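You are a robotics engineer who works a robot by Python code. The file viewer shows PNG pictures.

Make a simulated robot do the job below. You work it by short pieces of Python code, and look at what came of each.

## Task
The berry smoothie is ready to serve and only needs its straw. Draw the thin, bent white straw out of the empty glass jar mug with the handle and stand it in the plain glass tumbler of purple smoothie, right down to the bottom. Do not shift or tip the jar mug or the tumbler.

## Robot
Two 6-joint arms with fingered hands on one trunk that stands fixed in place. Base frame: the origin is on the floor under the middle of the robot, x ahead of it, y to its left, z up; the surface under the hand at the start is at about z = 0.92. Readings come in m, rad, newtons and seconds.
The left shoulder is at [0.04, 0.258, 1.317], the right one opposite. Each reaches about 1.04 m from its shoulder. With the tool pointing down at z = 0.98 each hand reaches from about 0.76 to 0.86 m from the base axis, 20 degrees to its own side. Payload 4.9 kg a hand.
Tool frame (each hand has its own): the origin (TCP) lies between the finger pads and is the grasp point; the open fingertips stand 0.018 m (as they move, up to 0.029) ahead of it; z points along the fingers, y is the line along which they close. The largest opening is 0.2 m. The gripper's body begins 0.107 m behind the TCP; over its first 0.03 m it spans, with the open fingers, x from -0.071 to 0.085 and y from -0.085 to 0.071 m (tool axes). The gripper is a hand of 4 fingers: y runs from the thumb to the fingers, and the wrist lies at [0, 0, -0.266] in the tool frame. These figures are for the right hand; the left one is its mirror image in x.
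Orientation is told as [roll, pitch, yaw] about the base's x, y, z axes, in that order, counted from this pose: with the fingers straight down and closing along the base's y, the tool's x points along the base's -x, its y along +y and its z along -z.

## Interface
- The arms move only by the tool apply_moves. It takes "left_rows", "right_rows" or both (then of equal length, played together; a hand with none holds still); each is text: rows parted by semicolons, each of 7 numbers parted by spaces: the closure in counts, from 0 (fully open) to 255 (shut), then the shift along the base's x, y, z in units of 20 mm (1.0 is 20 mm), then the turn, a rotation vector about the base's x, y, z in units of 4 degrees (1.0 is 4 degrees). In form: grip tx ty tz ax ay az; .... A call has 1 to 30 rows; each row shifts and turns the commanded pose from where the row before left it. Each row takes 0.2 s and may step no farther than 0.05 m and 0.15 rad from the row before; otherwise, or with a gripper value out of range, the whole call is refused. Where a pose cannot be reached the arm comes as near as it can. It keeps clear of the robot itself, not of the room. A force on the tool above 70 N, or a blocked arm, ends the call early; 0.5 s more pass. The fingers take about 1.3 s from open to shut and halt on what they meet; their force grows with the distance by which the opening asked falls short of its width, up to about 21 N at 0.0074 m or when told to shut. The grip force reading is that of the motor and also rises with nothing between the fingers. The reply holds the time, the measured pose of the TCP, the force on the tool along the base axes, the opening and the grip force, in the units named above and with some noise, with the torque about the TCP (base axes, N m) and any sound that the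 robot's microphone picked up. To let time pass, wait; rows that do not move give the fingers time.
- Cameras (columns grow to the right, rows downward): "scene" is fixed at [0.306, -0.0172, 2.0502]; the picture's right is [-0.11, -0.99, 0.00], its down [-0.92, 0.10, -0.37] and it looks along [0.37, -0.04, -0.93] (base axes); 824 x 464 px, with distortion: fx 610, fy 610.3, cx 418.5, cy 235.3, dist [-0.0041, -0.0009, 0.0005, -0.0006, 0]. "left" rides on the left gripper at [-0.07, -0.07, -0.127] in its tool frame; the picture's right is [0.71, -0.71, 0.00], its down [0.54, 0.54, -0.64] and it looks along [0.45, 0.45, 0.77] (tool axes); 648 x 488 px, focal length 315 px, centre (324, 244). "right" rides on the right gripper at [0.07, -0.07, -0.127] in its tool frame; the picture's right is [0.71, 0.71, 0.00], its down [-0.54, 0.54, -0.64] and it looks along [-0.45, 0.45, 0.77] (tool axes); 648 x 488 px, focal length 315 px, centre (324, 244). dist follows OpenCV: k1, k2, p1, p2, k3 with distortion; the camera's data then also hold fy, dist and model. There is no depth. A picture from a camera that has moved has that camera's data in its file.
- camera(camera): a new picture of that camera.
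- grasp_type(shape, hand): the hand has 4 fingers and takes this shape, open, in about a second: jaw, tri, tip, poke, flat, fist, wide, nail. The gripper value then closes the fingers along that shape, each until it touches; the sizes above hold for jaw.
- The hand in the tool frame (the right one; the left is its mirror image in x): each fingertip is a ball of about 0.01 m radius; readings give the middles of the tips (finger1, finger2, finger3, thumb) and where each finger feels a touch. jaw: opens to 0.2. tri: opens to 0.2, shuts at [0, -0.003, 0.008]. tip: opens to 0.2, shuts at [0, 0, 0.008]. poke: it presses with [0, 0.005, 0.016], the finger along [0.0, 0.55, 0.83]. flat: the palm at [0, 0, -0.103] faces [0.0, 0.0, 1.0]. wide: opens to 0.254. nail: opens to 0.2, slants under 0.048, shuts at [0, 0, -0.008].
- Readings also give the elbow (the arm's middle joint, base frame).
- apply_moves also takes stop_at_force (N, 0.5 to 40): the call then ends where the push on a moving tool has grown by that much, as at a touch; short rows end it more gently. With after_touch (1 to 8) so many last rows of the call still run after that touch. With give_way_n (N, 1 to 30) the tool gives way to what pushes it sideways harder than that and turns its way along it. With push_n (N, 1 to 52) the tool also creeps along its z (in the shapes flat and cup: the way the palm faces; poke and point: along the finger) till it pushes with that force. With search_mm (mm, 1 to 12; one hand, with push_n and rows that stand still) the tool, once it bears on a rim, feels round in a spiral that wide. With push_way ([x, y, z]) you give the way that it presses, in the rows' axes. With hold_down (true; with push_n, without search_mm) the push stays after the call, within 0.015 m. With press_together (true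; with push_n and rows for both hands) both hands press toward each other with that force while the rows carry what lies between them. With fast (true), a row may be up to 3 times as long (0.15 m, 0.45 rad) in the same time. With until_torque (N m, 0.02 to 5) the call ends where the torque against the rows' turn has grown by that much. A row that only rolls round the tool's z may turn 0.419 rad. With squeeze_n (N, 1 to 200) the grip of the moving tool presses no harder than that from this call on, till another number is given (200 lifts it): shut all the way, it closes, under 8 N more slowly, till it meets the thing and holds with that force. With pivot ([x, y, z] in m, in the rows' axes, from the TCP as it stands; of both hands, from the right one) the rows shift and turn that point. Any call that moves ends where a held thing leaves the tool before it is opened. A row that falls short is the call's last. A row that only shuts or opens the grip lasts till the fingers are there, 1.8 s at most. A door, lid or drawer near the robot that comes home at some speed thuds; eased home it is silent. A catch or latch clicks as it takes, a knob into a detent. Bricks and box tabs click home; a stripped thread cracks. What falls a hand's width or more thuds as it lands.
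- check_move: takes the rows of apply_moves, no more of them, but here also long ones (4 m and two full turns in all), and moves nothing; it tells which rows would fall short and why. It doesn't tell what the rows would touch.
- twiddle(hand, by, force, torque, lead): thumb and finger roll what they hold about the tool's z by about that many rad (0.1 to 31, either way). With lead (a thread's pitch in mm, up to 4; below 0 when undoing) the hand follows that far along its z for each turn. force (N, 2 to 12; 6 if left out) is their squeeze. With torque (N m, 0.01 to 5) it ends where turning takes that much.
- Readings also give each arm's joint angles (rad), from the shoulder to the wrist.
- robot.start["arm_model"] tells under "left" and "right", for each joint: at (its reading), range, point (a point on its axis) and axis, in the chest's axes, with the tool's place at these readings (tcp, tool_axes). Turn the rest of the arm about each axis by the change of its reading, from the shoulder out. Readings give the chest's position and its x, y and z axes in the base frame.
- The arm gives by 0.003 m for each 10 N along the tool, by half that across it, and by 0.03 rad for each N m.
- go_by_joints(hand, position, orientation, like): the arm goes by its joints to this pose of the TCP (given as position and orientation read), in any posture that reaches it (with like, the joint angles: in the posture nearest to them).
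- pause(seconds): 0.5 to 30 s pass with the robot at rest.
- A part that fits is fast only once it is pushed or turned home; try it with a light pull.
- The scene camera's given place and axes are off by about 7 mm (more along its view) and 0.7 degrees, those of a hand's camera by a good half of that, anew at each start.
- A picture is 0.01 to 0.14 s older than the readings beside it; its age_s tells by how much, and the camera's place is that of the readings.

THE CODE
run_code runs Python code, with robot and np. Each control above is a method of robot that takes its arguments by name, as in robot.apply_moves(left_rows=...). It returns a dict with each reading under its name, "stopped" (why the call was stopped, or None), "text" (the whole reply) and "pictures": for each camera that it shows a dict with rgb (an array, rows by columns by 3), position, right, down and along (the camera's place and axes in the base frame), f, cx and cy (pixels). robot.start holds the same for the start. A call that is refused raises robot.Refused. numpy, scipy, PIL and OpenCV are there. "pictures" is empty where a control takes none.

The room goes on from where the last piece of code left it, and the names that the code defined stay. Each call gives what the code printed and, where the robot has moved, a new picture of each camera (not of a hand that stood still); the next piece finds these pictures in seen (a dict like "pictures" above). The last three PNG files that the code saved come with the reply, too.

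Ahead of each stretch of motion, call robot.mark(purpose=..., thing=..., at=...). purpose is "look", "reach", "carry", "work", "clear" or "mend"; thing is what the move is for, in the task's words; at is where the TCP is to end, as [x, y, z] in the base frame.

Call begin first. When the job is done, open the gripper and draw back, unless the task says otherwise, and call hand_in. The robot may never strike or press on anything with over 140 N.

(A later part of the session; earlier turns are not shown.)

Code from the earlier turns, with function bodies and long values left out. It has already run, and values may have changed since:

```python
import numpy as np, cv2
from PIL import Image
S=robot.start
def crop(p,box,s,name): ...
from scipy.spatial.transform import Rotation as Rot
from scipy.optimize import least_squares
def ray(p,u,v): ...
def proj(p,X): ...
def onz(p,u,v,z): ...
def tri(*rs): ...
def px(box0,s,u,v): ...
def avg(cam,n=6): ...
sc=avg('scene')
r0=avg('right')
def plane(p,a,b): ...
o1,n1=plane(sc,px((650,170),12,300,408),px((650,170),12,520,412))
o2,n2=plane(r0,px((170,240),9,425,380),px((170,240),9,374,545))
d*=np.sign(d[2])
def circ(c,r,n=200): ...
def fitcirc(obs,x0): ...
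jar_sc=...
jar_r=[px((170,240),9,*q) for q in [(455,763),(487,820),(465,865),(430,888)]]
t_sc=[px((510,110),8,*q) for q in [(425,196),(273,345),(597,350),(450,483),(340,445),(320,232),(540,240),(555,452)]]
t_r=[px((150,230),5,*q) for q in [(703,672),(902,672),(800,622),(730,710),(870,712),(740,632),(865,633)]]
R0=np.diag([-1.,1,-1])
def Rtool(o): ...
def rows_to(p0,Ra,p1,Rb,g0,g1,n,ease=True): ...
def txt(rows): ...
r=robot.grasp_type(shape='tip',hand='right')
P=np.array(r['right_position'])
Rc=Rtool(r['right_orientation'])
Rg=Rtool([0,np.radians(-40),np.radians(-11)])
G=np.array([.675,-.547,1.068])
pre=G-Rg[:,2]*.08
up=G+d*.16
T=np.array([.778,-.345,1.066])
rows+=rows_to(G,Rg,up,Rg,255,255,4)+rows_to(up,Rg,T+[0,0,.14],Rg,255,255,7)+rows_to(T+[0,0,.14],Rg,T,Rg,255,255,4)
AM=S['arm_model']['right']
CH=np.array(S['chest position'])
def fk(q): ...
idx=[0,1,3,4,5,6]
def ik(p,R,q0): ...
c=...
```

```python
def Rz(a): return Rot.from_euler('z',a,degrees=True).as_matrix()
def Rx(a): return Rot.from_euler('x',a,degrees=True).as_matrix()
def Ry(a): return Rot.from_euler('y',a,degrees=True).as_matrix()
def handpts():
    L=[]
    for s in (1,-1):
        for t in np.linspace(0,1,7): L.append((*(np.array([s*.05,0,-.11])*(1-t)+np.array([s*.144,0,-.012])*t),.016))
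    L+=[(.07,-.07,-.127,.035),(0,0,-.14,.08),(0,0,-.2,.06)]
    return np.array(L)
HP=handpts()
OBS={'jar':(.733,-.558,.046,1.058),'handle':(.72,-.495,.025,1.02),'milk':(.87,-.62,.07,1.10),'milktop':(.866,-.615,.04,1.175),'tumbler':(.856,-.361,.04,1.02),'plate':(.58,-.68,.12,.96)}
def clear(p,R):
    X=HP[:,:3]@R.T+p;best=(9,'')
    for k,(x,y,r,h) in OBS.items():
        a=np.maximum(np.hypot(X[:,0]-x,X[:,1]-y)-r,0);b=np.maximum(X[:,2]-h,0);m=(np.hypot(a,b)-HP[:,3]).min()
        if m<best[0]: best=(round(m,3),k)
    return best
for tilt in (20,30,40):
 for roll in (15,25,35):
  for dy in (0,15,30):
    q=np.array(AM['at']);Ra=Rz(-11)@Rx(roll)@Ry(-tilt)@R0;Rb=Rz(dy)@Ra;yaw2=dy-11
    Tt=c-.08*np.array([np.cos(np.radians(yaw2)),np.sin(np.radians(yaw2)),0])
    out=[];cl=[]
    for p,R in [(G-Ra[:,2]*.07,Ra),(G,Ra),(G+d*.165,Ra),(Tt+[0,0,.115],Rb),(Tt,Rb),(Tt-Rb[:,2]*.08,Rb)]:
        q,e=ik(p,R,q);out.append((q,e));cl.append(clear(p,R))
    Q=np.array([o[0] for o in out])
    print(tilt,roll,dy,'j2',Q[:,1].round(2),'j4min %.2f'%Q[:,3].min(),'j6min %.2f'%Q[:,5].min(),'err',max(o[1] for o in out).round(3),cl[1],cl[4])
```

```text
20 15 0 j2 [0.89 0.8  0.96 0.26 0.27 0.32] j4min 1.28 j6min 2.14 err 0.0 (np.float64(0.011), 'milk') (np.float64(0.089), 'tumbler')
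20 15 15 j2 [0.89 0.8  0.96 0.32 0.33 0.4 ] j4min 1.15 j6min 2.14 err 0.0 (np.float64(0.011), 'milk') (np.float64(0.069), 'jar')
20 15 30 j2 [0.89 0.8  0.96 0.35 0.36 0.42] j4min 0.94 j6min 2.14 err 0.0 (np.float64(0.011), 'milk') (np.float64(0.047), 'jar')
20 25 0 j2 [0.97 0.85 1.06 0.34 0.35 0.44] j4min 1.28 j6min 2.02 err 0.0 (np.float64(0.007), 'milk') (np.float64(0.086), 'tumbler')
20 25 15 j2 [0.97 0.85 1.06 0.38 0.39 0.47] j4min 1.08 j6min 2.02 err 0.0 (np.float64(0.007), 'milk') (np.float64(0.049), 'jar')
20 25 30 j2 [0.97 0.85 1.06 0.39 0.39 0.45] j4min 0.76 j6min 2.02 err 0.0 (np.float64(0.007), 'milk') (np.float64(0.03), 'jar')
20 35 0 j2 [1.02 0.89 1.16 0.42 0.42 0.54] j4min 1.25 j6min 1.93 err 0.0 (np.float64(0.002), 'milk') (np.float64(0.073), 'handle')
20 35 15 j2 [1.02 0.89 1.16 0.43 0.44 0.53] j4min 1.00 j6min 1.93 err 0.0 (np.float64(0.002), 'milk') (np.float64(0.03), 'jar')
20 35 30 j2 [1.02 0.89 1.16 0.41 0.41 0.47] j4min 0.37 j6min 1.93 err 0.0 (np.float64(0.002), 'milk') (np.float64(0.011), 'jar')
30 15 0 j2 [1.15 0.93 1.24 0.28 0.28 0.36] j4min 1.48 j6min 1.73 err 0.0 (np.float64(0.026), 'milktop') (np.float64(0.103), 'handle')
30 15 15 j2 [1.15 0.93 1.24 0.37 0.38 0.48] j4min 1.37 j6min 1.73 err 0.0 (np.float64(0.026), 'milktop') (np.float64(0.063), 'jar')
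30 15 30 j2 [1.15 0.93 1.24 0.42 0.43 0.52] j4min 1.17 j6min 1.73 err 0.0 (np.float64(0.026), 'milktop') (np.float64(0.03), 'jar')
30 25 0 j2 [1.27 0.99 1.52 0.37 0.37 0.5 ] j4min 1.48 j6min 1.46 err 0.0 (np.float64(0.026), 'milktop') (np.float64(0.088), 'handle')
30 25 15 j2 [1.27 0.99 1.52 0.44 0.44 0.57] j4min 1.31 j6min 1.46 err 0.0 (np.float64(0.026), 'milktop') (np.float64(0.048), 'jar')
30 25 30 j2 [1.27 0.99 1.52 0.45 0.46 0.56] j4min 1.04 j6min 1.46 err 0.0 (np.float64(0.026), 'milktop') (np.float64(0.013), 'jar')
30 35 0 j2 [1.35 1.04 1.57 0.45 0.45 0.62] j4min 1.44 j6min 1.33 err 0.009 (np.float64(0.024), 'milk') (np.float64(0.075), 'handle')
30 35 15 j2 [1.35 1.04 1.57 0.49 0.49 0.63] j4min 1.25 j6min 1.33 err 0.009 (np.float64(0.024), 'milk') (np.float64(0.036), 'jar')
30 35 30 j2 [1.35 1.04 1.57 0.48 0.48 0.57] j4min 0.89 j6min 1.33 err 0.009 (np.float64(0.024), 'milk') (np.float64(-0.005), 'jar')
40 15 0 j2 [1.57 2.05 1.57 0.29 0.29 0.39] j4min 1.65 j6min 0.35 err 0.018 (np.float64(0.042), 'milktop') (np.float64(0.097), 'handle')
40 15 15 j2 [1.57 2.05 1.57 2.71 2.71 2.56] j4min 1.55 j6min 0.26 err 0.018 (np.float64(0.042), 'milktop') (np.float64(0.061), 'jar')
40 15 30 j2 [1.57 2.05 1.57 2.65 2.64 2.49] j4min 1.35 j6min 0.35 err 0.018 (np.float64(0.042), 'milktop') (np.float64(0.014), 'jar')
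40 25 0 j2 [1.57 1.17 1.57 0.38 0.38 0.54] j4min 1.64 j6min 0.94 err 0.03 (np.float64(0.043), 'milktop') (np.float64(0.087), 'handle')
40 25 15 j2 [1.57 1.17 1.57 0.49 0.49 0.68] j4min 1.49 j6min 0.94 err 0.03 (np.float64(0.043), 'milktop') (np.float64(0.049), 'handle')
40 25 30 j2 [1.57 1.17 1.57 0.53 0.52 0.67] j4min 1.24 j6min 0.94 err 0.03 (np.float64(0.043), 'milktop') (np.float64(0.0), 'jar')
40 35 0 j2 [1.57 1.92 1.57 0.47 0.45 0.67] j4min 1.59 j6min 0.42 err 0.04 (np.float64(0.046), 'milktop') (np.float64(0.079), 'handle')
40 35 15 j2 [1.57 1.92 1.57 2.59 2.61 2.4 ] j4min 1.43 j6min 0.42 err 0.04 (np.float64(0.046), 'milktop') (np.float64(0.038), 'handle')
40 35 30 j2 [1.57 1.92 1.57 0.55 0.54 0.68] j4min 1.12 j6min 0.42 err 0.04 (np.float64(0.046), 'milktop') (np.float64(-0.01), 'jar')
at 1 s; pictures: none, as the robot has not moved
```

```python
print('counter edge',[onz(sc,*q,.92) for q in [(322,0),(460,215),(618,460)]])
q0=np.array(r['right_joint angles'])
for tilt in (30,35,40):
    Ra=Rz(-11)@Ry(-tilt)@R0
    Tt=c-.08*np.array([np.cos(np.radians(-11)),np.sin(np.radians(-11)),0])
    q=np.array([.5,1.0,0,1.8,-2.6,1.7,1.7]);print('tilt',tilt)
    qs=[]
    for p in [G-Ra[:,2]*.08,G,G+[-.032,.007,.155],Tt+[0,0,.13],Tt,Tt-Ra[:,2]*.09]:
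        q,e=ik(p,Ra,q);qs.append(q);print(q.round(2),round(e,4),'elbow',fk(q)[2][3].round(3),clear(p,Ra))
    for t in np.linspace(0,1,6):
        a,b,_=fk(q0+(qs[0]-q0)*t);print('   ',a.round(3),np.degrees(Rot.from_matrix(b@R0.T).as_euler('xyz')).round(0),clear(a,b))
```

```text
counter edge [array([1.3668, 0.0978, 0.92  ]), array([ 0.7855, -0.1527,  0.92  ]), array([ 0.2958, -0.3656,  0.92  ])]
tilt 30
[ 0.52  0.94  0.    1.79 -3.03  2.14  1.16] 0.0 elbow [ 0.179 -0.559  1.142] (np.float64(0.08), 'milktop')
[ 0.51  0.79  0.    1.66 -3.1   1.99  1.14] 0.0 elbow [ 0.196 -0.523  1.103] (np.float64(0.031), 'milktop')
[ 0.78  0.83  0.    1.72 -3.38  2.52  0.81] 0.0 elbow [ 0.241 -0.533  1.161] (np.float64(0.136), 'milktop')
[ 0.99  0.14  0.    1.45 -5.27  3.79 -0.48] 0.0 elbow [ 0.367 -0.31   1.142] (np.float64(0.183), 'handle')
[ 0.76  0.14  0.    1.49 -5.49  4.13 -0.68] 0.0 elbow [ 0.317 -0.311  1.071] (np.float64(0.112), 'tumbler')
[ 0.8   0.15  0.    1.66 -5.22  3.74 -0.41] 0.0 elbow [ 0.328 -0.312  1.084] (np.float64(0.185), 'handle')
    [ 0.405 -0.461  1.204] [  0.   0. -30.] (np.float64(0.207), 'jar')
    [ 0.458 -0.486  1.195] [  3.  -8. -25.] (np.float64(0.18), 'jar')
    [ 0.508 -0.507  1.184] [  5. -15. -21.] (np.float64(0.166), 'jar')
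    [ 0.554 -0.524  1.171] [  5. -21. -18.] (np.float64(0.15), 'milktop')
    [ 0.597 -0.536  1.156] [  3. -26. -15.] (np.float64(0.114), 'milktop')
    [ 0.636 -0.539  1.137] [  0. -30. -11.] (np.float64(0.08), 'milktop')
tilt 35
[ 0.38  1.09  0.    1.88 -2.78  1.85  1.42] 0.0 elbow [ 0.134 -0.589  1.169] (np.float64(0.095), 'milktop')
[ 0.42  0.86  0.    1.73 -2.98  1.81  1.29] 0.0 elbow [ 0.169 -0.54   1.107] (np.float64(0.037), 'plate')
[ 0.69  0.92  0.    1.79 -3.13  2.27  1.06] 0.0 elbow [ 0.21  -0.555  1.163] (np.float64(0.149), 'milktop')
[ 0.93  0.14  0.    1.54 -4.01  2.38  0.8 ] 0.0 elbow [ 0.355 -0.311  1.122] (np.float64(0.174), 'handle')
[ 0.69  0.14  0.    1.57 -3.79  2.04  1.03] 0.0 elbow [ 0.301 -0.312  1.054] (np.float64(0.12), 'handle')
[ 0.72  0.15  0.    1.77 -4.02  2.41  0.81] 0.0 elbow [ 0.309 -0.313  1.062] (np.float64(0.181), 'handle')
    [ 0.405 -0.461  1.204] [  0.   0. -30.] (np.float64(0.207), 'jar')
    [ 0.456 -0.48   1.189] [  3.  -8. -25.] (np.float64(0.177), 'jar')
    [ 0.505 -0.498  1.176] [  5. -15. -21.] (np.float64(0.16), 'jar')
    [ 0.55  -0.514  1.162] [  5. -23. -18.] (np.float64(0.155), 'jar')
    [ 0.592 -0.528  1.148] [  3. -29. -15.] (np.float64(0.123), 'milktop')
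    [ 0.63  -0.538  1.134] [  0. -35. -11.] (np.float64(0.095), 'milktop')
tilt 40
[ 0.17  1.35  0.    1.96 -2.51  1.45  1.76] 0.0 elbow [ 0.086 -0.622  1.242] (np.float64(0.089), 'plate')
[ 0.32  0.93  0.    1.79 -2.88  1.63  1.44] 0.0 elbow [ 0.142 -0.557  1.116] (np.float64(0.028), 'plate')
[ 0.58  1.03  0.    1.86 -2.91  2.02  1.29] 0.0 elbow [ 0.173 -0.579  1.176] (np.float64(0.161), 'milktop')
[ 0.87  0.14  0.    1.62 -3.94  2.26  0.88] 0.0 elbow [ 0.343 -0.312  1.103] (np.float64(0.166), 'handle')
[ 0.63  0.15  0.    1.64 -3.74  1.93  1.1 ] 0.0 elbow [ 0.284 -0.312  1.039] (np.float64(0.115), 'handle')
[ 0.64  0.15  0.    1.86 -3.94  2.27  0.91] 0.0 elbow [ 0.287 -0.314  1.041] (np.float64(0.178), 'handle')
    [ 0.405 -0.461  1.204] [  0.   0. -30.] (np.float64(0.207), 'jar')
    [ 0.456 -0.48   1.183] [  2.  -8. -26.] (np.float64(0.173), 'jar')
    [ 0.504 -0.497  1.166] [  3. -16. -22.] (np.float64(0.154), 'jar')
    [ 0.549 -0.513  1.152] [  3. -24. -19.] (np.float64(0.149), 'jar')
    [ 0.589 -0.526  1.14 ] [  2. -32. -15.] (np.float64(0.129), 'milktop')
    [ 0.625 -0.537  1.129] [  0. -40. -11.] (np.float64(0.089), 'plate')
at 1 s; pictures: none, as the robot has not moved
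```

```python
LIM=np.array(AM['range'])
# fast analytic IK (shoulder pitch, shoulder roll, elbow, spherical wrist) built on the model
ax=[np.array(a)/max(np.linalg.norm(a),1e-9) for a in AM['axis']];pt=[np.array(p) for p in AM['point']];AT=np.array(AM['at'])
Rt0=np.array(AM['tool_axes']).T;W0=pt[5];SH=pt[1]
def rot(a,t):
    K=np.array([[0,-a[2],a[1]],[a[2],0,-a[0]],[-a[1],a[0],0]]);return np.eye(3)+np.sin(t)*K+(1-np.cos(t))*K@K
def sp1(a,p,q):
    p=p-a*(a@p);q=q-a*(a@q);return np.arctan2(a@np.cross(p,q),p@q)
def sp4(a,p,h,dd): # h.(rot(a,t)p)=dd
    A=h@(p-a*(a@p));B=h@np.cross(a,p);C=dd-(h@a)*(a@p);n=np.hypot(A,B)
    if abs(C)>n: return []
    b=np.arctan2(B,A);e=np.arccos(C/n);return [b+e,b-e]
def wrap(x): return (x+np.pi)%(2*np.pi)-np.pi
def aik(p,R):
    W=p-CH-R[:,2]*np.linalg.norm(np.array(AM['tcp'])-W0)-SH;out=[]
    e=pt[3]-SH;f=W0-pt[3]
    for t4 in sp4(ax[3],f,e,(W@W-e@e-f@f)/2):
        if not 0<wrap(t4+AT[3])<np.pi: continue
        w=e+rot(ax[3],t4)@f
        for t2 in sp4(ax[1],w,ax[0],ax[0]@W):
            t1=sp1(ax[0],rot(ax[1],t2)@w,W)
            M=(rot(ax[0],t1)@rot(ax[1],t2)@rot(ax[3],t4)).T@R@Rt0.T
            for t6 in sp4(ax[5],ax[6],ax[4],ax[4]@M@ax[6]):
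                t5=sp1(ax[4],rot(ax[5],t6)@ax[6],M@ax[6])
                N=(rot(ax[4],t5)@rot(ax[5],t6)).T@M;t7=sp1(ax[6],ax[5],N@ax[5])
                out.append(wrap(AT+np.array([t1,t2,0,t4,t5,t6,t7])))
    return out
def branch(p,R,up,pos):
    for q in aik(p,R):
        if (q[1]>np.pi/2)==up and (q[5]>0)==pos: return q
def marg(q): return min(np.minimum(q-LIM[:,0],LIM[:,1]-q)[idx].min(),abs(q[1]-np.pi/2),abs(q[5]),q[3]-.4)
print(np.array(aik(P,Rc)))
res=[]
for tilt in range(20,66,5):
 for roll in range(-20,46,5):
  for dy in range(-10,61,10):
    Ra=Rz(-11)@Rx(roll)@Ry(-tilt)@R0;Rb=Rz(dy)@Ra;y2=np.radians(dy-11)
    Tt=c-.08*np.array([np.cos(y2),np.sin(y2),0])
    W=[(G-Ra[:,2]*.05,Ra),(G,Ra),(G+[-.032,.007,.155],Ra),(Tt+[0,0,.12],Rb),(Tt,Rb),(Tt-Rb[:,2]*.06,Rb)]
    for up in (True,False):
        Q=[branch(p,R,up,True) for p,R in W]
        if any(q is None for q in Q): continue
        m=min(marg(q) for q in Q)
        if m>0 and np.abs(np.diff(Q,axis=0)).max()<2.5: res.append((round(m,2),up,tilt,roll,dy,clear(*W[1]),clear(*W[4]),np.array(Q)[:,4].round(2)))
res.sort(key=lambda x:-x[0])
for x in res[:50]: print(x)
```

```text
[[ 0.3076  1.7368  0.      2.0866 -2.0464  2.1912  1.8334]
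 [ 0.3076  1.7368  0.      2.0866  2.6378 -2.1913  0.2344]
 [ 0.4788  1.4055  0.      2.0866 -2.7647  2.8737  1.3639]
 [ 0.4788  1.4055  0.      2.0866  2.9924 -2.8739  0.8378]]
(np.float64(0.24), False, 30, 45, 10, (np.float64(0.017), 'milk'), (np.float64(0.038), 'handle'), array([-1.61, -1.86, -1.76, -2.62, -2.5 , -2.4 ]))
(np.float64(0.19), False, 30, 45, 20, (np.float64(0.017), 'milk'), (np.float64(0.01), 'jar'), array([-1.61, -1.86, -1.76, -2.67, -2.54, -2.51]))
(np.float64(0.18), False, 30, 45, 0, (np.float64(0.017), 'milk'), (np.float64(0.058), 'jar'), array([-1.61, -1.86, -1.76, -2.68, -2.56, -2.44]))
(np.float64(0.18), False, 35, -20, 10, (np.float64(0.027), 'plate'), (np.float64(0.091), 'handle'), array([2.61, 2.68, 2.36, 2.08, 2.26, 2.09]))
(np.float64(0.18), False, 35, -20, 20, (np.float64(0.027), 'plate'), (np.float64(0.058), 'handle'), array([2.61, 2.68, 2.36, 2.31, 2.49, 2.37]))
(np.float64(0.15), False, 25, 45, 10, (np.float64(0.006), 'milk'), (np.float64(0.037), 'handle'), array([-1.88, -2.02, -2.01, -2.71, -2.58, -2.52]))
(np.float64(0.14), False, 25, 45, 0, (np.float64(0.006), 'milk'), (np.float64(0.055), 'jar'), array([-1.88, -2.02, -2.01, -2.72, -2.59, -2.49]))
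(np.float64(0.12), False, 35, -20, 30, (np.float64(0.027), 'plate'), (np.float64(0.025), 'handle'), array([2.61, 2.68, 2.36, 2.57, 2.74, 2.67]))
(np.float64(0.11), False, 30, 40, 10, (np.float64(0.02), 'milk'), (np.float64(0.044), 'handle'), array([-1.72, -1.97, -1.92, -2.75, -2.61, -2.53]))
(np.float64(0.09), False, 20, 45, 0, (np.float64(-0.004), 'milk'), (np.float64(0.052), 'jar'), array([-2.14, -2.2 , -2.25, -2.77, -2.64, -2.57]))
(np.float64(0.09), False, 30, 40, 20, (np.float64(0.02), 'milk'), (np.float64(0.013), 'jar'), array([-1.72, -1.97, -1.92, -2.77, -2.63, -2.59]))
(np.float64(0.06), False, 40, -20, 10, (np.float64(0.015), 'plate'), (np.float64(0.085), 'handle'), array([2.78, 2.8 , 2.62, 2.19, 2.35, 2.2 ]))
(np.float64(0.06), False, 40, -20, 20, (np.float64(0.015), 'plate'), (np.float64(0.052), 'handle'), array([2.78, 2.8 , 2.62, 2.45, 2.61, 2.51]))
(np.float64(0.05), False, 25, 45, 20, (np.float64(0.006), 'milk'), (np.float64(0.003), 'jar'), array([-1.88, -2.02, -2.01, -2.82, -2.67, -2.68]))
(np.float64(0.04), False, 20, 45, -10, (np.float64(-0.004), 'milk'), (np.float64(0.071), 'jar'), array([-2.14, -2.2 , -2.25, -2.83, -2.7 , -2.6 ]))
(np.float64(0.04), False, 20, 45, 10, (np.float64(-0.004), 'milk'), (np.float64(0.032), 'jar'), array([-2.14, -2.2 , -2.25, -2.82, -2.68, -2.66]))
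(np.float64(0.04), False, 25, 45, -10, (np.float64(0.006), 'milk'), (np.float64(0.076), 'jar'), array([-1.88, -2.02, -2.01, -2.82, -2.7 , -2.59]))
(np.float64(0.04), False, 30, 40, 0, (np.float64(0.02), 'milk'), (np.float64(0.068), 'jar'), array([-1.72, -1.97, -1.92, -2.83, -2.7 , -2.59]))
(np.float64(0.03), False, 30, -15, 10, (np.float64(0.039), 'plate'), (np.float64(0.102), 'handle'), array([2.61, 2.7 , 2.22, 2.06, 2.27, 2.09]))
(np.float64(0.03), False, 30, -15, 20, (np.float64(0.039), 'plate'), (np.float64(0.069), 'handle'), array([2.61, 2.7 , 2.22, 2.27, 2.48, 2.33]))
(np.float64(0.03), False, 30, -15, 30, (np.float64(0.039), 'plate'), (np.float64(0.036), 'handle'), array([2.61, 2.7 , 2.22, 2.49, 2.68, 2.59]))
(np.float64(0.03), False, 35, -15, 10, (np.float64(0.028), 'plate'), (np.float64(0.096), 'handle'), array([2.8 , 2.83, 2.54, 2.17, 2.36, 2.2 ]))
(np.float64(0.03), False, 35, -15, 20, (np.float64(0.028), 'plate'), (np.float64(0.064), 'handle'), array([2.8 , 2.83, 2.54, 2.41, 2.59, 2.48]))
(np.float64(0.03), False, 35, -15, 30, (np.float64(0.028), 'plate'), (np.float64(0.03), 'handle'), array([2.8 , 2.83, 2.54, 2.65, 2.82, 2.77]))
(np.float64(0.02), False, 25, 40, 10, (np.float64(0.009), 'milk'), (np.float64(0.044), 'jar'), array([-1.99, -2.13, -2.16, -2.84, -2.69, -2.64]))
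(np.float64(0.02), False, 30, 45, -10, (np.float64(0.017), 'milk'), (np.float64(0.079), 'handle'), array([-1.61, -1.86, -1.76, -2.84, -2.72, -2.6 ]))
(np.float64(0.01), False, 30, -10, 0, (np.float64(0.037), 'milktop'), (np.float64(0.111), 'tumbler'), array([2.81, 2.85, 2.44, 1.97, 2.19, 2.  ]))
(np.float64(0.01), False, 30, -10, 10, (np.float64(0.037), 'milktop'), (np.float64(0.106), 'handle'), array([2.81, 2.85, 2.44, 2.16, 2.38, 2.21]))
(np.float64(0.01), False, 30, -10, 20, (np.float64(0.037), 'milktop'), (np.float64(0.074), 'handle'), array([2.81, 2.85, 2.44, 2.36, 2.58, 2.46]))
(np.float64(0.01), False, 30, -10, 30, (np.float64(0.037), 'milktop'), (np.float64(0.04), 'handle'), array([2.81, 2.85, 2.44, 2.57, 2.77, 2.7 ]))
(np.float64(0.01), False, 30, 45, 30, (np.float64(0.017), 'milk'), (np.float64(-0.023), 'jar'), array([-1.61, -1.86, -1.76, -2.85, -2.7 , -2.76]))
(np.float64(0.01), False, 45, 0, 50, (np.float64(0.022), 'plate'), (np.float64(-0.016), 'handle'), array([-2.55, -2.8 , -2.7 , -2.85, -2.7 , -2.63]))
at 1 s; pictures: none, as the robot has not moved
```

```python
res=[]
for tilt in range(25,56,5):
 for roll in range(-20,31,10):
  for dy in range(-20,41,10):
    Ra=Rz(-11)@Rx(roll)@Ry(-tilt)@R0;Rb=Rz(dy)@Ra;y2=np.radians(dy-11)
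    Tt=c-.08*np.array([np.cos(y2),np.sin(y2),0])
    W=[(G-Ra[:,2]*.08,Ra),(G,Ra),(G+[-.032,.007,.155],Ra),(Tt+[0,0,.12],Rb),(Tt,Rb),(Tt-Rb[:,2]*.06,Rb)]
    for up in (True,False):
        Q=[branch(p,R,up,False) for p,R in W]
        if any(q is None for q in Q): continue
        m=min(marg(q) for q in Q)
        if m>0 and np.abs(np.diff(Q,axis=0)).max()<2.5: res.append((round(m,2),up,tilt,roll,dy,clear(*W[1]),clear(*W[4]),np.array(Q)[:,4].round(2),np.array(Q)[:,6].round(2)))
res.sort(key=lambda x:-x[0]);print(len(res))
for x in [x for x in res if x[3]==0 and x[4] in (0,10)]: print(x)
Ra=Rz(-11)@Ry(-35)@R0
q1=branch(G-Ra[:,2]*.08,Ra,False,False);print(q1)
p0=fk(q0)[0];p1=fk(q1)[0]
for t in np.linspace(0,1,13):
    a,b,_=fk(q0+(q1-q0)*t);u=(p1-p0)/np.linalg.norm(p1-p0);s=np.clip((a-p0)@u,0,np.linalg.norm(p1-p0))
    print('   ',a.round(3),b[:,2].round(2),b[:,0].round(2),round(np.linalg.norm(a-p0-s*u),3),clear(a,b))
```

```text
107
(np.float64(0.48), False, 35, 0, 0, (np.float64(0.037), 'plate'), (np.float64(0.12), 'handle'), array([1.53, 1.3 , 1.66, 0.9 , 0.72, 0.87]), array([-0.55, -0.72, -0.43, -0.57, -0.74, -0.59]))
(np.float64(0.48), False, 35, 0, 10, (np.float64(0.037), 'plate'), (np.float64(0.098), 'jar'), array([1.53, 1.3 , 1.66, 1.09, 0.9 , 1.07]), array([-0.55, -0.72, -0.43, -0.71, -0.89, -0.73]))
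(np.float64(0.34), False, 30, 0, 0, (np.float64(0.031), 'milktop'), (np.float64(0.112), 'tumbler'), array([1.59, 1.35, 1.76, 0.99, 0.79, 0.96]), array([-0.5 , -0.69, -0.32, -0.49, -0.68, -0.52]))
(np.float64(0.34), False, 30, 0, 10, (np.float64(0.031), 'milktop'), (np.float64(0.101), 'jar'), array([1.59, 1.35, 1.76, 1.15, 0.95, 1.13]), array([-0.5 , -0.69, -0.32, -0.64, -0.84, -0.67]))
(np.float64(0.22), False, 40, 0, 0, (np.float64(0.028), 'plate'), (np.float64(0.115), 'handle'), array([1.46, 1.24, 1.58, 0.82, 0.65, 0.77]), array([-0.55, -0.73, -0.51, -0.64, -0.79, -0.66]))
(np.float64(0.22), False, 40, 0, 10, (np.float64(0.028), 'plate'), (np.float64(0.092), 'handle'), array([1.46, 1.24, 1.58, 1.03, 0.85, 1.01]), array([-0.55, -0.73, -0.51, -0.77, -0.94, -0.78]))
(np.float64(0.04), False, 25, 0, 0, (np.float64(0.025), 'milktop'), (np.float64(0.102), 'tumbler'), array([1.66, 1.4 , 1.94, 1.08, 0.86, 1.05]), array([-0.42, -0.65, -0.13, -0.41, -0.63, -0.44]))
(np.float64(0.04), False, 25, 0, 10, (np.float64(0.025), 'milktop'), (np.float64(0.102), 'tumbler'), array([1.66, 1.4 , 1.94, 1.21, 0.99, 1.19]), array([-0.42, -0.65, -0.13, -0.57, -0.79, -0.6 ]))
[ 0.3776  1.0904  0.      1.8809  1.5287 -1.8486 -0.5465]
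    [ 0.405 -0.461  1.204] [-0.  0. -1.] [-0.87  0.49  0.  ] 0.0 (np.float64(0.207), 'jar')
    [ 0.449 -0.4    1.209] [ 0.14  0.26 -0.95] [-0.98  0.14 -0.11] 0.073 (np.float64(0.218), 'jar')
    [ 0.49  -0.334  1.243] [ 0.28  0.54 -0.8 ] [-0.92 -0.08 -0.38] 0.156 (np.float64(0.31), 'jar')
    [ 0.529 -0.284  1.307] [ 0.4   0.75 -0.53] [-0.73 -0.08 -0.67] 0.238 (np.float64(0.307), 'jar')
    [ 0.567 -0.268  1.387] [ 0.52  0.83 -0.19] [-0.48  0.1  -0.87] 0.309 (np.float64(0.306), 'jar')
    [ 0.605 -0.294  1.462] [0.65 0.75 0.12] [-0.21  0.33 -0.92] 0.363 (np.float64(0.315), 'jar')
    [ 0.644 -0.355  1.509] [0.77 0.54 0.34] [ 0.03  0.5  -0.87] 0.39 (np.float64(0.316), 'jar')
    [ 0.681 -0.434  1.513] [0.88 0.26 0.39] [ 0.19  0.56 -0.81] 0.385 (np.float64(0.283), 'milktop')
    [ 0.709 -0.509  1.469] [ 0.96 -0.01  0.27] [ 0.23  0.54 -0.81] 0.344 (np.float64(0.241), 'milktop')
    [ 0.72  -0.559  1.389] [ 0.98 -0.2   0.01] [ 0.11  0.51 -0.85] 0.272 (np.float64(0.163), 'milktop')
    [ 0.71  -0.577  1.294] [ 0.92 -0.26 -0.31] [-0.16  0.47 -0.87] 0.183 (np.float64(0.102), 'jar')
    [ 0.678 -0.566  1.203] [ 0.77 -0.21 -0.6 ] [-0.51  0.37 -0.78] 0.089 (np.float64(0.092), 'jar')
    [ 0.63  -0.538  1.134] [ 0.56 -0.11 -0.82] [-0.8   0.16 -0.57] 0.0 (np.float64(0.095), 'milktop')
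at 1 s; pictures: none, as the robot has not moved
```

```python
OBS={'jar':(.733,-.558,.046,1.035),'neck':(.733,-.558,.035,1.058),'handle':(.715,-.50,.022,1.025),'milk':(.87,-.622,.06,1.10),'milktop':(.866,-.618,.04,1.175),'tumbler':(.856,-.361,.04,1.02),'plate':(.58,-.68,.12,.955)}
res=[]
for tilt in range(25,56,5):
 for roll in range(25,66,5):
  Ra=Rz(-11)@Rx(roll)@Ry(-tilt)@R0
  W=[(G-Ra[:,2]*.04,Ra),(G,Ra),(G+[-.015,.003,.075],Ra),(G+[-.03,.007,.15],Ra)]
  Q=[branch(p,R,False,True) for p,R in W]
  if any(q is None for q in Q): continue
  m1=min(marg(q) for q in Q);c1=clear(G,Ra)
  for dy in range(-10,31,10):
   for lean in (18,25):
    for psi in (0,15,-15):
      dR=Rz(dy-11)@Ry(25-lean)@Rz(11)@Rot.from_rotvec(d*np.radians(psi)).as_matrix();Rb=dR@Ra
      dn=dR@d;h=dn[:2]/np.linalg.norm(dn[:2])
      foot=np.r_[c[:2]+h*(.034-.09*np.tan(np.radians(lean))),.93]
      Tt=foot+dR@(G-np.array([.763,-.565,.93]))
      W2=[(Tt+[0,0,.11],Rb),(Tt,Rb),(Tt-Rb[:,2]*.06,Rb)]
      Q2=[branch(p,R,False,True) for p,R in W2]
      if any(q is None for q in Q2): continue
      m2=min(marg(q) for q in Q2);c2=clear(Tt,Rb)
      if min(m1,m2)>0.05 and np.abs(np.diff(Q+Q2,axis=0)).max()<2.5: res.append((round(min(m1/.25,m2/.25,c1[0]/.04,c2[0]/.04),2),tilt,roll,dy,lean,psi,round(m1,2),round(m2,2),c1,c2))
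res.sort(key=lambda x:-x[0])
for x in res[:25]: print(*x)
print()
for x in [x for x in res if x[5]==0][:15]: print(*x)
```

```text
0.76 35 35 20 25 -15 0.19 0.21 (np.float64(0.036), 'milktop') (np.float64(0.049), 'handle')
0.65 30 40 10 25 -15 0.35 0.21 (np.float64(0.026), 'milk') (np.float64(0.062), 'handle')
0.65 30 40 20 25 -15 0.35 0.28 (np.float64(0.026), 'milk') (np.float64(0.041), 'handle')
0.62 35 35 30 25 -15 0.19 0.25 (np.float64(0.036), 'milktop') (np.float64(0.025), 'handle')
0.61 30 35 20 25 -15 0.38 0.15 (np.float64(0.028), 'milktop') (np.float64(0.047), 'handle')
0.6 30 45 0 25 0 0.32 0.19 (np.float64(0.024), 'milk') (np.float64(0.065), 'handle')
0.6 30 45 0 25 -15 0.32 0.18 (np.float64(0.024), 'milk') (np.float64(0.069), 'handle')
0.6 30 45 10 18 -15 0.32 0.19 (np.float64(0.024), 'milk') (np.float64(0.067), 'neck')
0.6 30 45 10 25 0 0.32 0.25 (np.float64(0.024), 'milk') (np.float64(0.038), 'handle')
0.6 30 45 10 25 -15 0.32 0.35 (np.float64(0.024), 'milk') (np.float64(0.053), 'handle')
0.6 30 45 20 18 -15 0.32 0.21 (np.float64(0.024), 'milk') (np.float64(0.049), 'neck')
0.6 30 45 20 25 -15 0.32 0.41 (np.float64(0.024), 'milk') (np.float64(0.033), 'neck')
0.56 35 30 30 25 -15 0.22 0.14 (np.float64(0.035), 'milktop') (np.float64(0.032), 'handle')
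0.55 30 35 30 25 -15 0.38 0.14 (np.float64(0.028), 'milktop') (np.float64(0.027), 'handle')
0.52 30 50 -10 25 0 0.29 0.18 (np.float64(0.021), 'milk') (np.float64(0.071), 'handle')
0.52 30 50 -10 25 15 0.29 0.15 (np.float64(0.021), 'milk') (np.float64(0.064), 'handle')
0.52 30 50 0 18 0 0.29 0.2 (np.float64(0.021), 'milk') (np.float64(0.066), 'neck')
0.52 30 50 0 18 -15 0.29 0.2 (np.float64(0.021), 'milk') (np.float64(0.073), 'handle')
0.52 30 50 0 25 0 0.29 0.33 (np.float64(0.021), 'milk') (np.float64(0.055), 'handle')
0.52 30 50 0 25 15 0.29 0.18 (np.float64(0.021), 'milk') (np.float64(0.037), 'handle')
0.52 30 50 0 25 -15 0.29 0.31 (np.float64(0.021), 'milk') (np.float64(0.06), 'handle')
0.52 30 50 10 18 0 0.29 0.2 (np.float64(0.021), 'milk') (np.float64(0.046), 'handle')
0.52 30 50 10 18 -15 0.29 0.33 (np.float64(0.021), 'milk') (np.float64(0.057), 'neck')
0.52 30 50 10 25 0 0.29 0.38 (np.float64(0.021), 'milk') (np.float64(0.033), 'handle')
0.52 30 50 10 25 -15 0.29 0.49 (np.float64(0.021), 'milk') (np.float64(0.043), 'handle')

0.6 30 45 0 25 0 0.32 0.19 (np.float64(0.024), 'milk') (np.float64(0.065), 'handle')
0.6 30 45 10 25 0 0.32 0.25 (np.float64(0.024), 'milk') (np.float64(0.038), 'handle')
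0.52 30 50 -10 25 0 0.29 0.18 (np.float64(0.021), 'milk') (np.float64(0.071), 'handle')
0.52 30 50 0 18 0 0.29 0.2 (np.float64(0.021), 'milk') (np.float64(0.066), 'neck')
0.52 30 50 0 25 0 0.29 0.33 (np.float64(0.021), 'milk') (np.float64(0.055), 'handle')
0.52 30 50 10 18 0 0.29 0.2 (np.float64(0.021), 'milk') (np.float64(0.046), 'handle')
0.52 30 50 10 25 0 0.29 0.38 (np.float64(0.021), 'milk') (np.float64(0.033), 'handle')
0.51 30 40 10 25 0 0.35 0.13 (np.float64(0.026), 'milk') (np.float64(0.044), 'handle')
0.5 30 55 -10 18 0 0.27 0.24 (np.float64(0.02), 'milk') (np.float64(0.072), 'handle')
0.5 30 55 -10 25 0 0.27 0.32 (np.float64(0.02), 'milk') (np.float64(0.061), 'handle')
0.5 30 55 0 18 0 0.27 0.34 (np.float64(0.02), 'milk') (np.float64(0.057), 'neck')
0.5 30 55 0 25 0 0.27 0.47 (np.float64(0.02), 'milk') (np.float64(0.045), 'handle')
0.5 30 55 10 18 0 0.27 0.33 (np.float64(0.02), 'milk') (np.float64(0.039), 'neck')
0.5 30 55 10 25 0 0.27 0.5 (np.float64(0.02), 'milk') (np.float64(0.026), 'neck')
0.5 30 55 20 18 0 0.27 0.19 (np.float64(0.02), 'milk') (np.float64(0.023), 'handle')
at 1 s; pictures: none, as the robot has not moved
```

```python
Rg=Rz(-11)@Rx(45)@Ry(-32)@R0
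print(Rg.T)
for off,roll in [((-.07,-.015,.045),45),((-.07,-.015,.045),35),((-.06,-.02,.05),40),((-.06,-.015,.04),40)]:
    Rp=Rz(-11)@Rx(roll)@Ry(-30)@R0;pre=G+off
    q1=branch(pre,Rp,False,True);print(off,roll,q1)
Rp=Rz(-11)@Rx(40)@Ry(-30)@R0;pre=G+(-.06,-.02,.05);q1=branch(pre,Rp,False,True)
for t in np.linspace(0,1,7):
    a,b,pts=fk(q0+(q1-q0)*t)
    print('   ',a.round(3),b[:,2].round(2),clear(a,b),'thumb',(a+b@[0,-.11,.008]).round(3),'f2',(a+b@[0,.11,.008]).round(3),'elbow',pts[3].round(2))
for p,R in [(G,Rg),(G+[-.03,.007,.15],Rg)]: print(branch(p,R,False,True))
print(Rot.from_matrix(Rp@R0.T).as_euler('xyz'))
```

```text
[[-0.761   0.5296 -0.3747]
 [ 0.1349  0.6941  0.7071]
 [ 0.6346  0.4875 -0.5997]]
(-0.07, -0.015, 0.045) 45 None
(-0.07, -0.015, 0.045) 35 None
(-0.06, -0.02, 0.05) 40 None
(-0.06, -0.015, 0.04) 40 None
Traceback (most recent call last):
  File "code11", line 9, in <module>
    a,b,pts=fk(q0+(q1-q0)*t)
                   ~~^~~
TypeError: unsupported operand type(s) for -: 'NoneType' and 'float'
at 1 s; pictures: none, as the robot has not moved
```

```python
def latm(p,R):
    W=p-CH-R[:,2]*np.linalg.norm(np.array(AM['tcp'])-W0)-SH
    a=np.linalg.norm(pt[3]-SH);b=np.linalg.norm(W0-pt[3]);u=(W@W+a*a-b*b)/(2*a);return u+W[1]
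for tilt,roll in [(32,45),(30,45),(28,45),(25,45),(30,35),(25,35),(25,25),(20,30)]:
    Rp=Rz(-11)@Rx(roll)@Ry(-tilt)@R0
    print(tilt,roll)
    for off in [(0,0,0),(-.03,.007,.15),(-.015,.003,.075),(-.03,-.02,.03),(-.04,0,.04),(-.06,-.01,.05),(-.03,0,.08)]:
        q=branch(G+off,Rp,False,True);print('   ',off,round(latm(G+off,Rp),3),None if q is None else q.round(2),clear(G+off,Rp))
```

```text
32 45
    (0, 0, 0) 0.091 [ 0.3   1.08  0.    1.4  -1.79  1.36  1.38] (np.float64(0.028), 'milk')
    (-0.03, 0.007, 0.15) 0.048 [ 0.37  1.33  0.    1.53 -1.64  1.42  1.54] (np.float64(0.115), 'milktop')
    (-0.015, 0.003, 0.075) 0.062 [ 0.3   1.23  0.    1.48 -1.69  1.36  1.48] (np.float64(0.055), 'milktop')
    (-0.03, -0.02, 0.03) 0.052 [ 0.14  1.3   0.    1.45 -1.49  1.22  1.38] (np.float64(0.067), 'milktop')
    (-0.04, 0, 0.04) 0.036 None (np.float64(0.074), 'milktop')
    (-0.06, -0.01, 0.05) 0.014 None (np.float64(0.095), 'milktop')
    (-0.03, 0, 0.08) 0.044 [ 0.17  1.38  0.    1.52 -1.46  1.22  1.48] (np.float64(0.071), 'milktop')
30 45
    (0, 0, 0) 0.1 [ 0.35  1.05  0.    1.36 -1.86  1.45  1.34] (np.float64(0.024), 'milk')
    (-0.03, 0.007, 0.15) 0.057 [ 0.45  1.25  0.    1.49 -1.77  1.56  1.5 ] (np.float64(0.11), 'milktop')
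    (-0.015, 0.003, 0.075) 0.071 [ 0.37  1.17  0.    1.45 -1.78  1.47  1.43] (np.float64(0.05), 'milktop')
    (-0.03, -0.02, 0.03) 0.06 [ 0.22  1.24  0.    1.41 -1.6   1.35  1.35] (np.float64(0.063), 'milktop')
    (-0.04, 0, 0.04) 0.044 [ 0.09  1.37  0.    1.51 -1.41  1.19  1.41] (np.float64(0.07), 'milktop')
    (-0.06, -0.01, 0.05) 0.022 None (np.float64(0.091), 'milktop')
    (-0.03, 0, 0.08) 0.053 [ 0.26  1.29  0.    1.48 -1.61  1.37  1.45] (np.float64(0.066), 'milktop')
28 45
    (0, 0, 0) 0.109 [ 0.4   1.02  0.    1.32 -1.92  1.54  1.29] (np.float64(0.019), 'milk')
    (-0.03, 0.007, 0.15) 0.067 [ 0.52  1.19  0.    1.45 -1.87  1.68  1.44] (np.float64(0.106), 'milktop')
    (-0.015, 0.003, 0.075) 0.08 [ 0.43  1.13  0.    1.41 -1.86  1.58  1.38] (np.float64(0.046), 'milktop')
    (-0.03, -0.02, 0.03) 0.069 [ 0.29  1.19  0.    1.38 -1.7   1.46  1.31] (np.float64(0.059), 'milktop')
    (-0.04, 0, 0.04) 0.053 [ 0.18  1.29  0.    1.47 -1.55  1.34  1.39] (np.float64(0.066), 'milktop')
    (-0.06, -0.01, 0.05) 0.03 None (np.float64(0.087), 'milktop')
    (-0.03, 0, 0.08) 0.062 [ 0.34  1.22  0.    1.45 -1.72  1.5   1.41] (np.float64(0.062), 'milktop')
25 45
    (0, 0, 0) 0.124 [ 0.47  0.97  0.    1.26 -2.02  1.67  1.22] (np.float64(0.013), 'milk')
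    (-0.03, 0.007, 0.15) 0.083 [ 0.61  1.12  0.    1.39 -2.02  1.85  1.36] (np.float64(0.1), 'milktop')
    (-0.015, 0.003, 0.075) 0.096 [ 0.51  1.07  0.    1.35 -1.99  1.73  1.31] (np.float64(0.04), 'milktop')
    (-0.03, -0.02, 0.03) 0.084 [ 0.39  1.12  0.    1.32 -1.84  1.62  1.25] (np.float64(0.054), 'milktop')
    (-0.04, 0, 0.04) 0.067 [ 0.3   1.2   0.    1.42 -1.72  1.52  1.33] (np.float64(0.062), 'milktop')
    (-0.06, -0.01, 0.05) 0.044 [ 0.14  1.37  0.    1.45 -1.45  1.38  1.32] (np.float64(0.082), 'milktop')
    (-0.03, 0, 0.08) 0.077 [ 0.44  1.15  0.    1.39 -1.87  1.67  1.34] (np.float64(0.056), 'milktop')
30 35
    (0, 0, 0) 0.099 [ 0.38  1.04  0.    1.44 -2.09  1.51  1.38] (np.float64(0.028), 'milktop')
    (-0.03, 0.007, 0.15) 0.067 [ 0.55  1.18  0.    1.54 -2.08  1.74  1.46] (np.float64(0.117), 'milktop')
    (-0.015, 0.003, 0.075) 0.076 [ 0.43  1.14  0.    1.51 -2.04  1.59  1.44] (np.float64(0.053), 'milktop')
    (-0.03, -0.02, 0.03) 0.06 [ 0.26  1.24  0.    1.49 -1.83  1.4   1.41] (np.float64(0.059), 'milktop')
    (-0.04, 0, 0.04) 0.046 [ 0.15  1.35  0.    1.58 -1.69  1.27  1.5 ] (np.float64(0.068), 'milktop')
    (-0.06, -0.01, 0.05) 0.023 None (np.float64(0.088), 'milktop')
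    (-0.03, 0, 0.08) 0.058 [ 0.34  1.25  0.    1.55 -1.89  1.49  1.48] (np.float64(0.068), 'milktop')
25 35
    (0, 0, 0) 0.123 [ 0.49  0.96  0.    1.35 -2.24  1.73  1.25] (np.float64(0.018), 'milk')
    (-0.03, 0.007, 0.15) 0.093 [ 0.69  1.06  0.    1.45 -2.31  2.01  1.29] (np.float64(0.106), 'milktop')
    (-0.015, 0.003, 0.075) 0.101 [ 0.56  1.03  0.    1.42 -2.24  1.84  1.29] (np.float64(0.042), 'milktop')
    (-0.03, -0.02, 0.03) 0.084 [ 0.42  1.11  0.    1.4  -2.06  1.68  1.28] (np.float64(0.051), 'milktop')
    (-0.04, 0, 0.04) 0.069 [ 0.35  1.18  0.    1.49 -1.96  1.6   1.37] (np.float64(0.06), 'milktop')
    (-0.06, -0.01, 0.05) 0.046 [ 0.2   1.36  0.    1.53 -1.71  1.45  1.4 ] (np.float64(0.08), 'milktop')
    (-0.03, 0, 0.08) 0.082 [ 0.5   1.11  0.    1.46 -2.12  1.78  1.33] (np.float64(0.057), 'milktop')
25 25
    (0, 0, 0) 0.129 [ 0.52  0.92  0.    1.43 -2.49  1.83  1.23] (np.float64(0.02), 'milktop')
    (-0.03, 0.007, 0.15) 0.108 [ 0.75  0.99  0.    1.5  -2.64  2.2   1.17] (np.float64(0.111), 'milktop')
    (-0.015, 0.003, 0.075) 0.111 [ 0.61  0.98  0.    1.49 -2.52  1.98  1.23] (np.float64(0.045), 'milktop')
    (-0.03, -0.02, 0.03) 0.089 [ 0.46  1.07  0.    1.48 -2.31  1.78  1.28] (np.float64(0.048), 'milktop')
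    (-0.04, 0, 0.04) 0.076 [ 0.41  1.12  0.    1.57 -2.25  1.74  1.37] (np.float64(0.059), 'milktop')
    (-0.06, -0.01, 0.05) 0.052 [ 0.3   1.28  0.    1.6  -2.03  1.6   1.43] (np.float64(0.078), 'milktop')
    (-0.03, 0, 0.08) 0.092 [ 0.56  1.05  0.    1.53 -2.42  1.93  1.28] (np.float64(0.059), 'milktop')
20 30
    (0, 0, 0) 0.153 [ 0.62  0.88  0.    1.29 -2.52  1.97  1.1 ] (np.float64(0.009), 'milk')
    (-0.03, 0.007, 0.15) 0.129 [ 0.83  0.94  0.    1.38 -2.7   2.34  1.04] (np.float64(0.097), 'milktop')
    (-0.015, 0.003, 0.075) 0.133 [ 0.7   0.93  0.    1.36 -2.57  2.13  1.1 ] (np.float64(0.034), 'milktop')
    (-0.03, -0.02, 0.03) 0.112 [ 0.56  1.    0.    1.35 -2.39  1.97  1.13] (np.float64(0.042), 'milktop')
    (-0.04, 0, 0.04) 0.098 [ 0.51  1.04  0.    1.44 -2.32  1.93  1.22] (np.float64(0.053), 'milktop')
    (-0.06, -0.01, 0.05) 0.074 [ 0.43  1.15  0.    1.48 -2.16  1.85  1.26] (np.float64(0.072), 'milktop')
    (-0.03, 0, 0.08) 0.114 [ 0.65  0.99  0.    1.4  -2.48  2.09  1.14] (np.float64(0.049), 'milktop')
at 1 s; pictures: none, as the robot has not moved
```

```python
Rp=Rz(-11)@Rx(35)@Ry(-25)@R0;pre=G+(-.05,-.005,.06);q1=branch(pre,Rp,False,True);print(pre,q1)
for t in np.linspace(0,1,7):
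    a,b,pts=fk(q0+(q1-q0)*t)
    print('   ',a.round(3),b[:,2].round(2),clear(a,b),'thumb',(a+b@[0,-.11,.008]).round(3),'f2',(a+b@[0,.11,.008]).round(3),'elbow',pts[3].round(2))
def handcam(p,R):
    return dict(position=p+R@[.07,-.07,-.127],right=R@[.7071,.7071,0],down=R@[-.5417,.5417,-.6428],along=R@[-.4545,.4545,.766],f=315.,cx=324,cy=244)
print(proj(handcam(pre,Rp),[G,[.703,-.552,1.06],[.731,-.557,1.056],[.763,-.565,.93],[.856,-.361,1.017]]))
```

```text
[ 0.625 -0.552  1.128] [ 0.3199  1.2548  0.      1.5121 -1.8775  1.5764  1.3917]
    [ 0.405 -0.461  1.204] [-0.  0. -1.] (np.float64(0.215), 'neck') thumb [ 0.351 -0.557  1.196] f2 [ 0.46  -0.366  1.196] elbow [ 0.05 -0.63  1.38]
    [ 0.447 -0.471  1.198] [ 0.09  0.1  -0.99] (np.float64(0.184), 'neck') thumb [ 0.4   -0.568  1.176] f2 [ 0.495 -0.372  1.205] elbow [ 0.06 -0.63  1.35]
    [ 0.487 -0.483  1.191] [ 0.18  0.2  -0.96] (np.float64(0.161), 'neck') thumb [ 0.447 -0.579  1.156] f2 [ 0.529 -0.383  1.211] elbow [ 0.07 -0.63  1.32]
    [ 0.525 -0.497  1.181] [ 0.26  0.28 -0.92] (np.float64(0.145), 'neck') thumb [ 0.493 -0.592  1.134] f2 [ 0.561 -0.398  1.213] elbow [ 0.08 -0.63  1.3 ]
    [ 0.561 -0.514  1.168] [ 0.35  0.35 -0.87] (np.float64(0.133), 'milktop') thumb [ 0.536 -0.605  1.112] f2 [ 0.591 -0.417  1.21 ] elbow [ 0.09 -0.63  1.27]
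    [ 0.594 -0.532  1.15 ] [ 0.43  0.4  -0.81] (np.float64(0.099), 'milktop') thumb [ 0.576 -0.62   1.087] f2 [ 0.62  -0.438  1.201] elbow [ 0.1  -0.62  1.24]
    [ 0.625 -0.552  1.128] [ 0.51  0.43 -0.74] (np.float64(0.071), 'milktop') thumb [ 0.612 -0.637  1.059] f2 [ 0.646 -0.46   1.185] elbow [ 0.11 -0.61  1.22]
[[280.547  164.7209]
 [259.1844 170.1159]
 [242.0989 179.1616]
 [208.8986  67.2631]
 [346.7691 192.205 ]]
at 1 s; pictures: none, as the robot has not moved
```

```python
robot.mark(purpose='reach',thing='the bent white straw in the jar mug',at=[0.675,-0.547,1.068])
r=robot.go_by_joints(hand='right',position=[float(x) for x in pre],orientation=[float(x) for x in Rot.from_matrix(Rp@R0.T).as_euler('xyz')],like=[float(x) for x in q1])
def show(r):
    print('stopped',r['stopped'])
    print('\n'.join(l for l in r['text'].split('\n') if not l.startswith('left_') and not l.startswith('chest')))
show(r)
sc1=avg('scene');r1=avg('right')
crop(r1,(180,60,400,240),5,'a.png');crop(sc1,(600,120,800,300),5,'b.png')
```

```text
stopped None
time_s: 3.1
right_position: [0.6245, -0.5515, 1.1278]
right_orientation: [0.657, -0.35, -0.45]
right_ft_force: [0.3, -0.8, -0.4]
right_wrist_torque: [0.01, 0.0, -0.02]
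right_gripper_width: 0.1993
right_gripper_force: 0.0
right_shape: tip
right_fingertips: [[0.1429, 0.0001, -0.011], [0.0002, 0.1088, 0.0082], [-0.1433, -0.0004, -0.0109], [0.0005, -0.1099, 0.0083]]
right_joint angles: [0.33, 1.246, 0.0, 1.508, -1.894, 1.595, 1.386]
right_elbow: [0.1099, -0.6122, 1.2152]
at 3 s; pictures: scene, right, a.png, b.png
```

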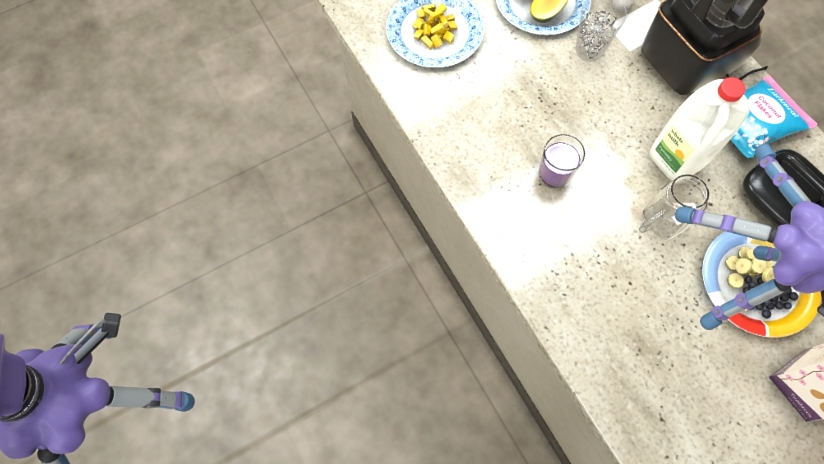

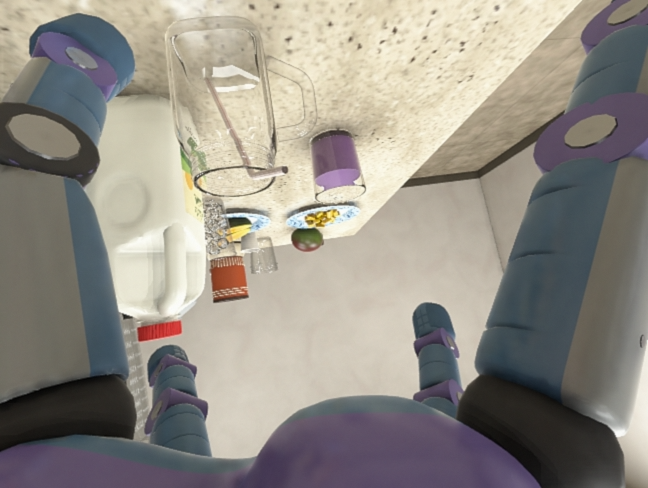

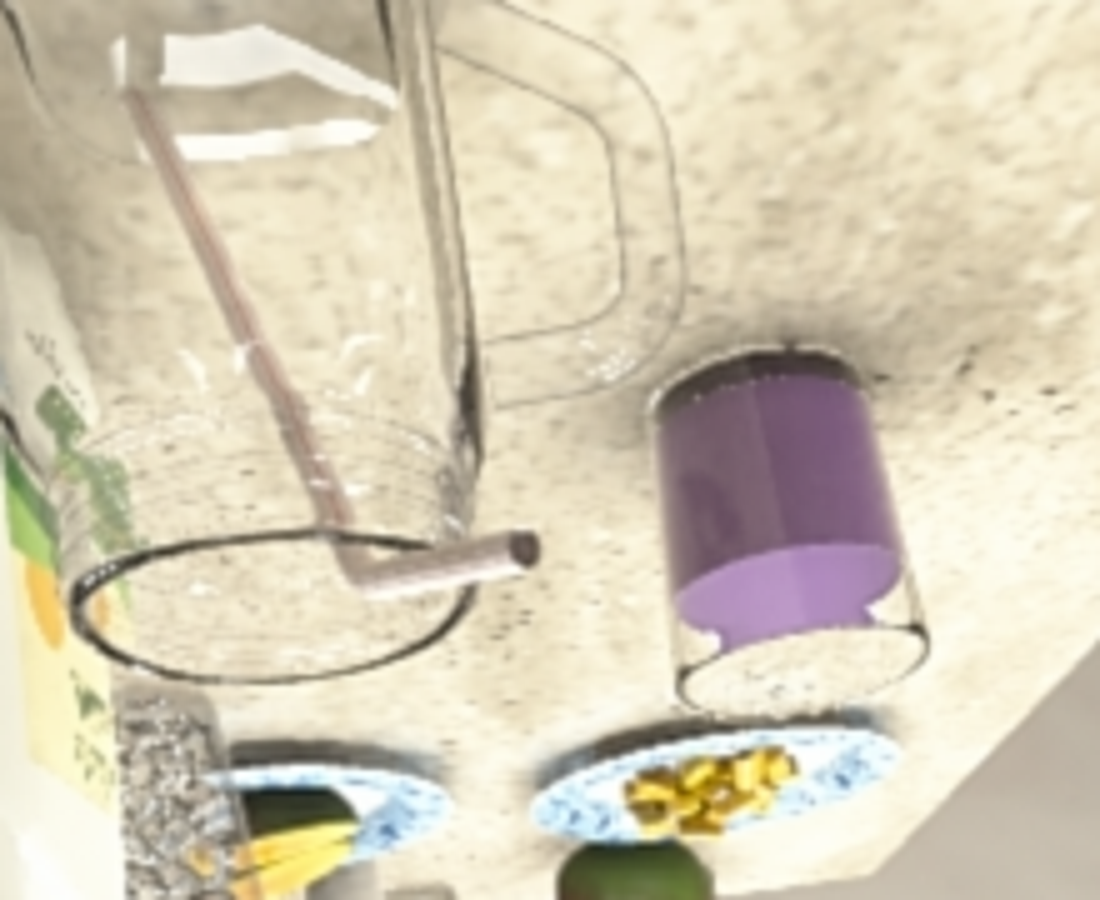

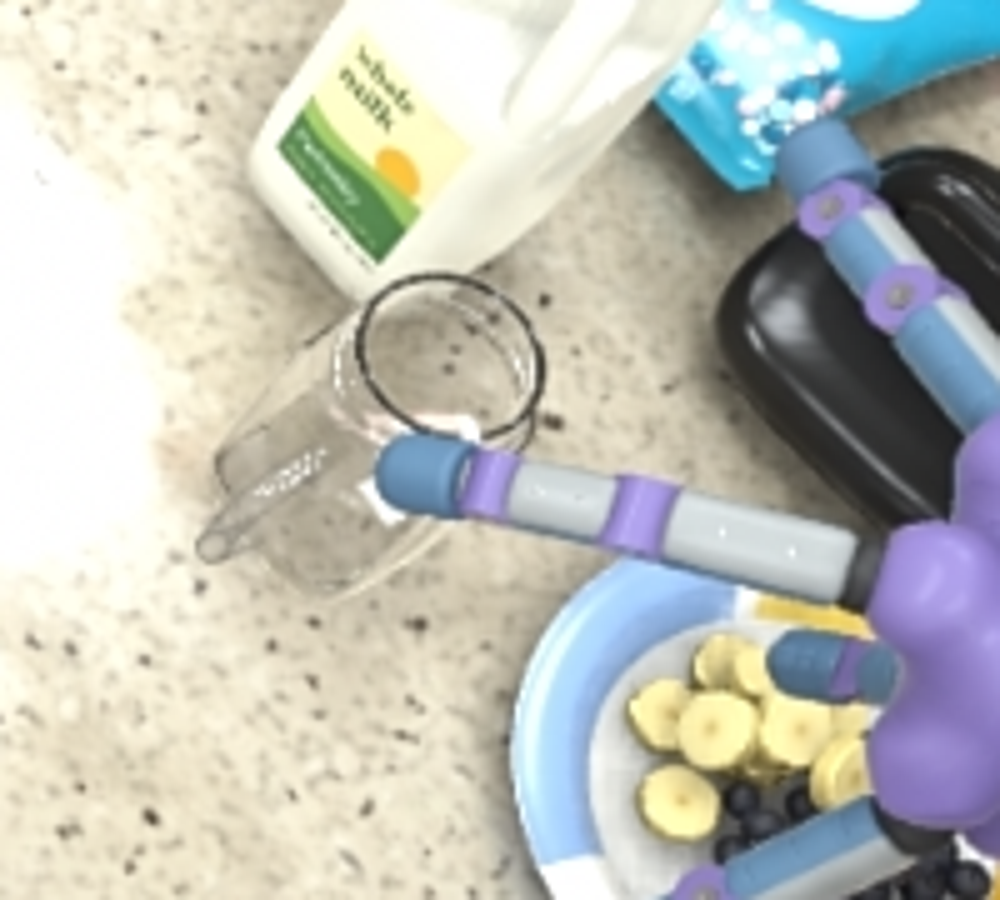

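```python
from PIL import ImageDraw
def overlay(p,box,s,pts,name,lines=()):
    im=Image.fromarray(p['rgb']).crop(box);im=im.resize((im.width*s,im.height*s),Image.BICUBIC);D=ImageDraw.Draw(im)
    f=lambda X:(proj(p,X)+.5-box[:2])*s
    for X in pts:
        rad=.01 if len(X)==3 else X[3];X=np.array(X[:3])
        u,v=f(X)[0];rr=rad*p['f']/((X-p['position'])@p['along'])*s
        D.ellipse([u-rr,v-rr,u+rr,v+rr],outline=(255,0,0));D.line([u-3,v,u+3,v],fill=(255,0,0));D.line([u,v-3,u,v+3],fill=(255,0,0))
    for L in lines: D.line([tuple(x) for x in f(np.array(L))],fill=(0,200,0))
    im.save(name)
def tips(r,h='right'): return np.array(r[h+'_fingertips'])@Rtool(r[h+'_orientation']).T+r[h+'_position']
rA=r
overlay(sc1,(660,130,824,340),5,tips(rA),'a.png')
overlay(sc,(630,270,824,464),5,tips(S),'b.png')
crop(r1,(185,140,305,210),9,'c.png')
print(tri(ray(sc,*px((650,170),12,572,638)),ray(r1,*px((180,60),5,523,550))))
print(tri(ray(sc,*px((650,170),12,520,412)),ray(r1,*px((180,60),5,360,582))))
```

```text
(array([ 0.6649, -0.5458,  1.0728]), [np.float64(0.003046396361835927), np.float64(0.0030463963618357647)])
(array([ 0.7051, -0.5542,  1.061 ]), [np.float64(0.0026276262770526656), np.float64(0.002627626277052446)])
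at 3 s; pictures: a.png, b.png, c.png
```

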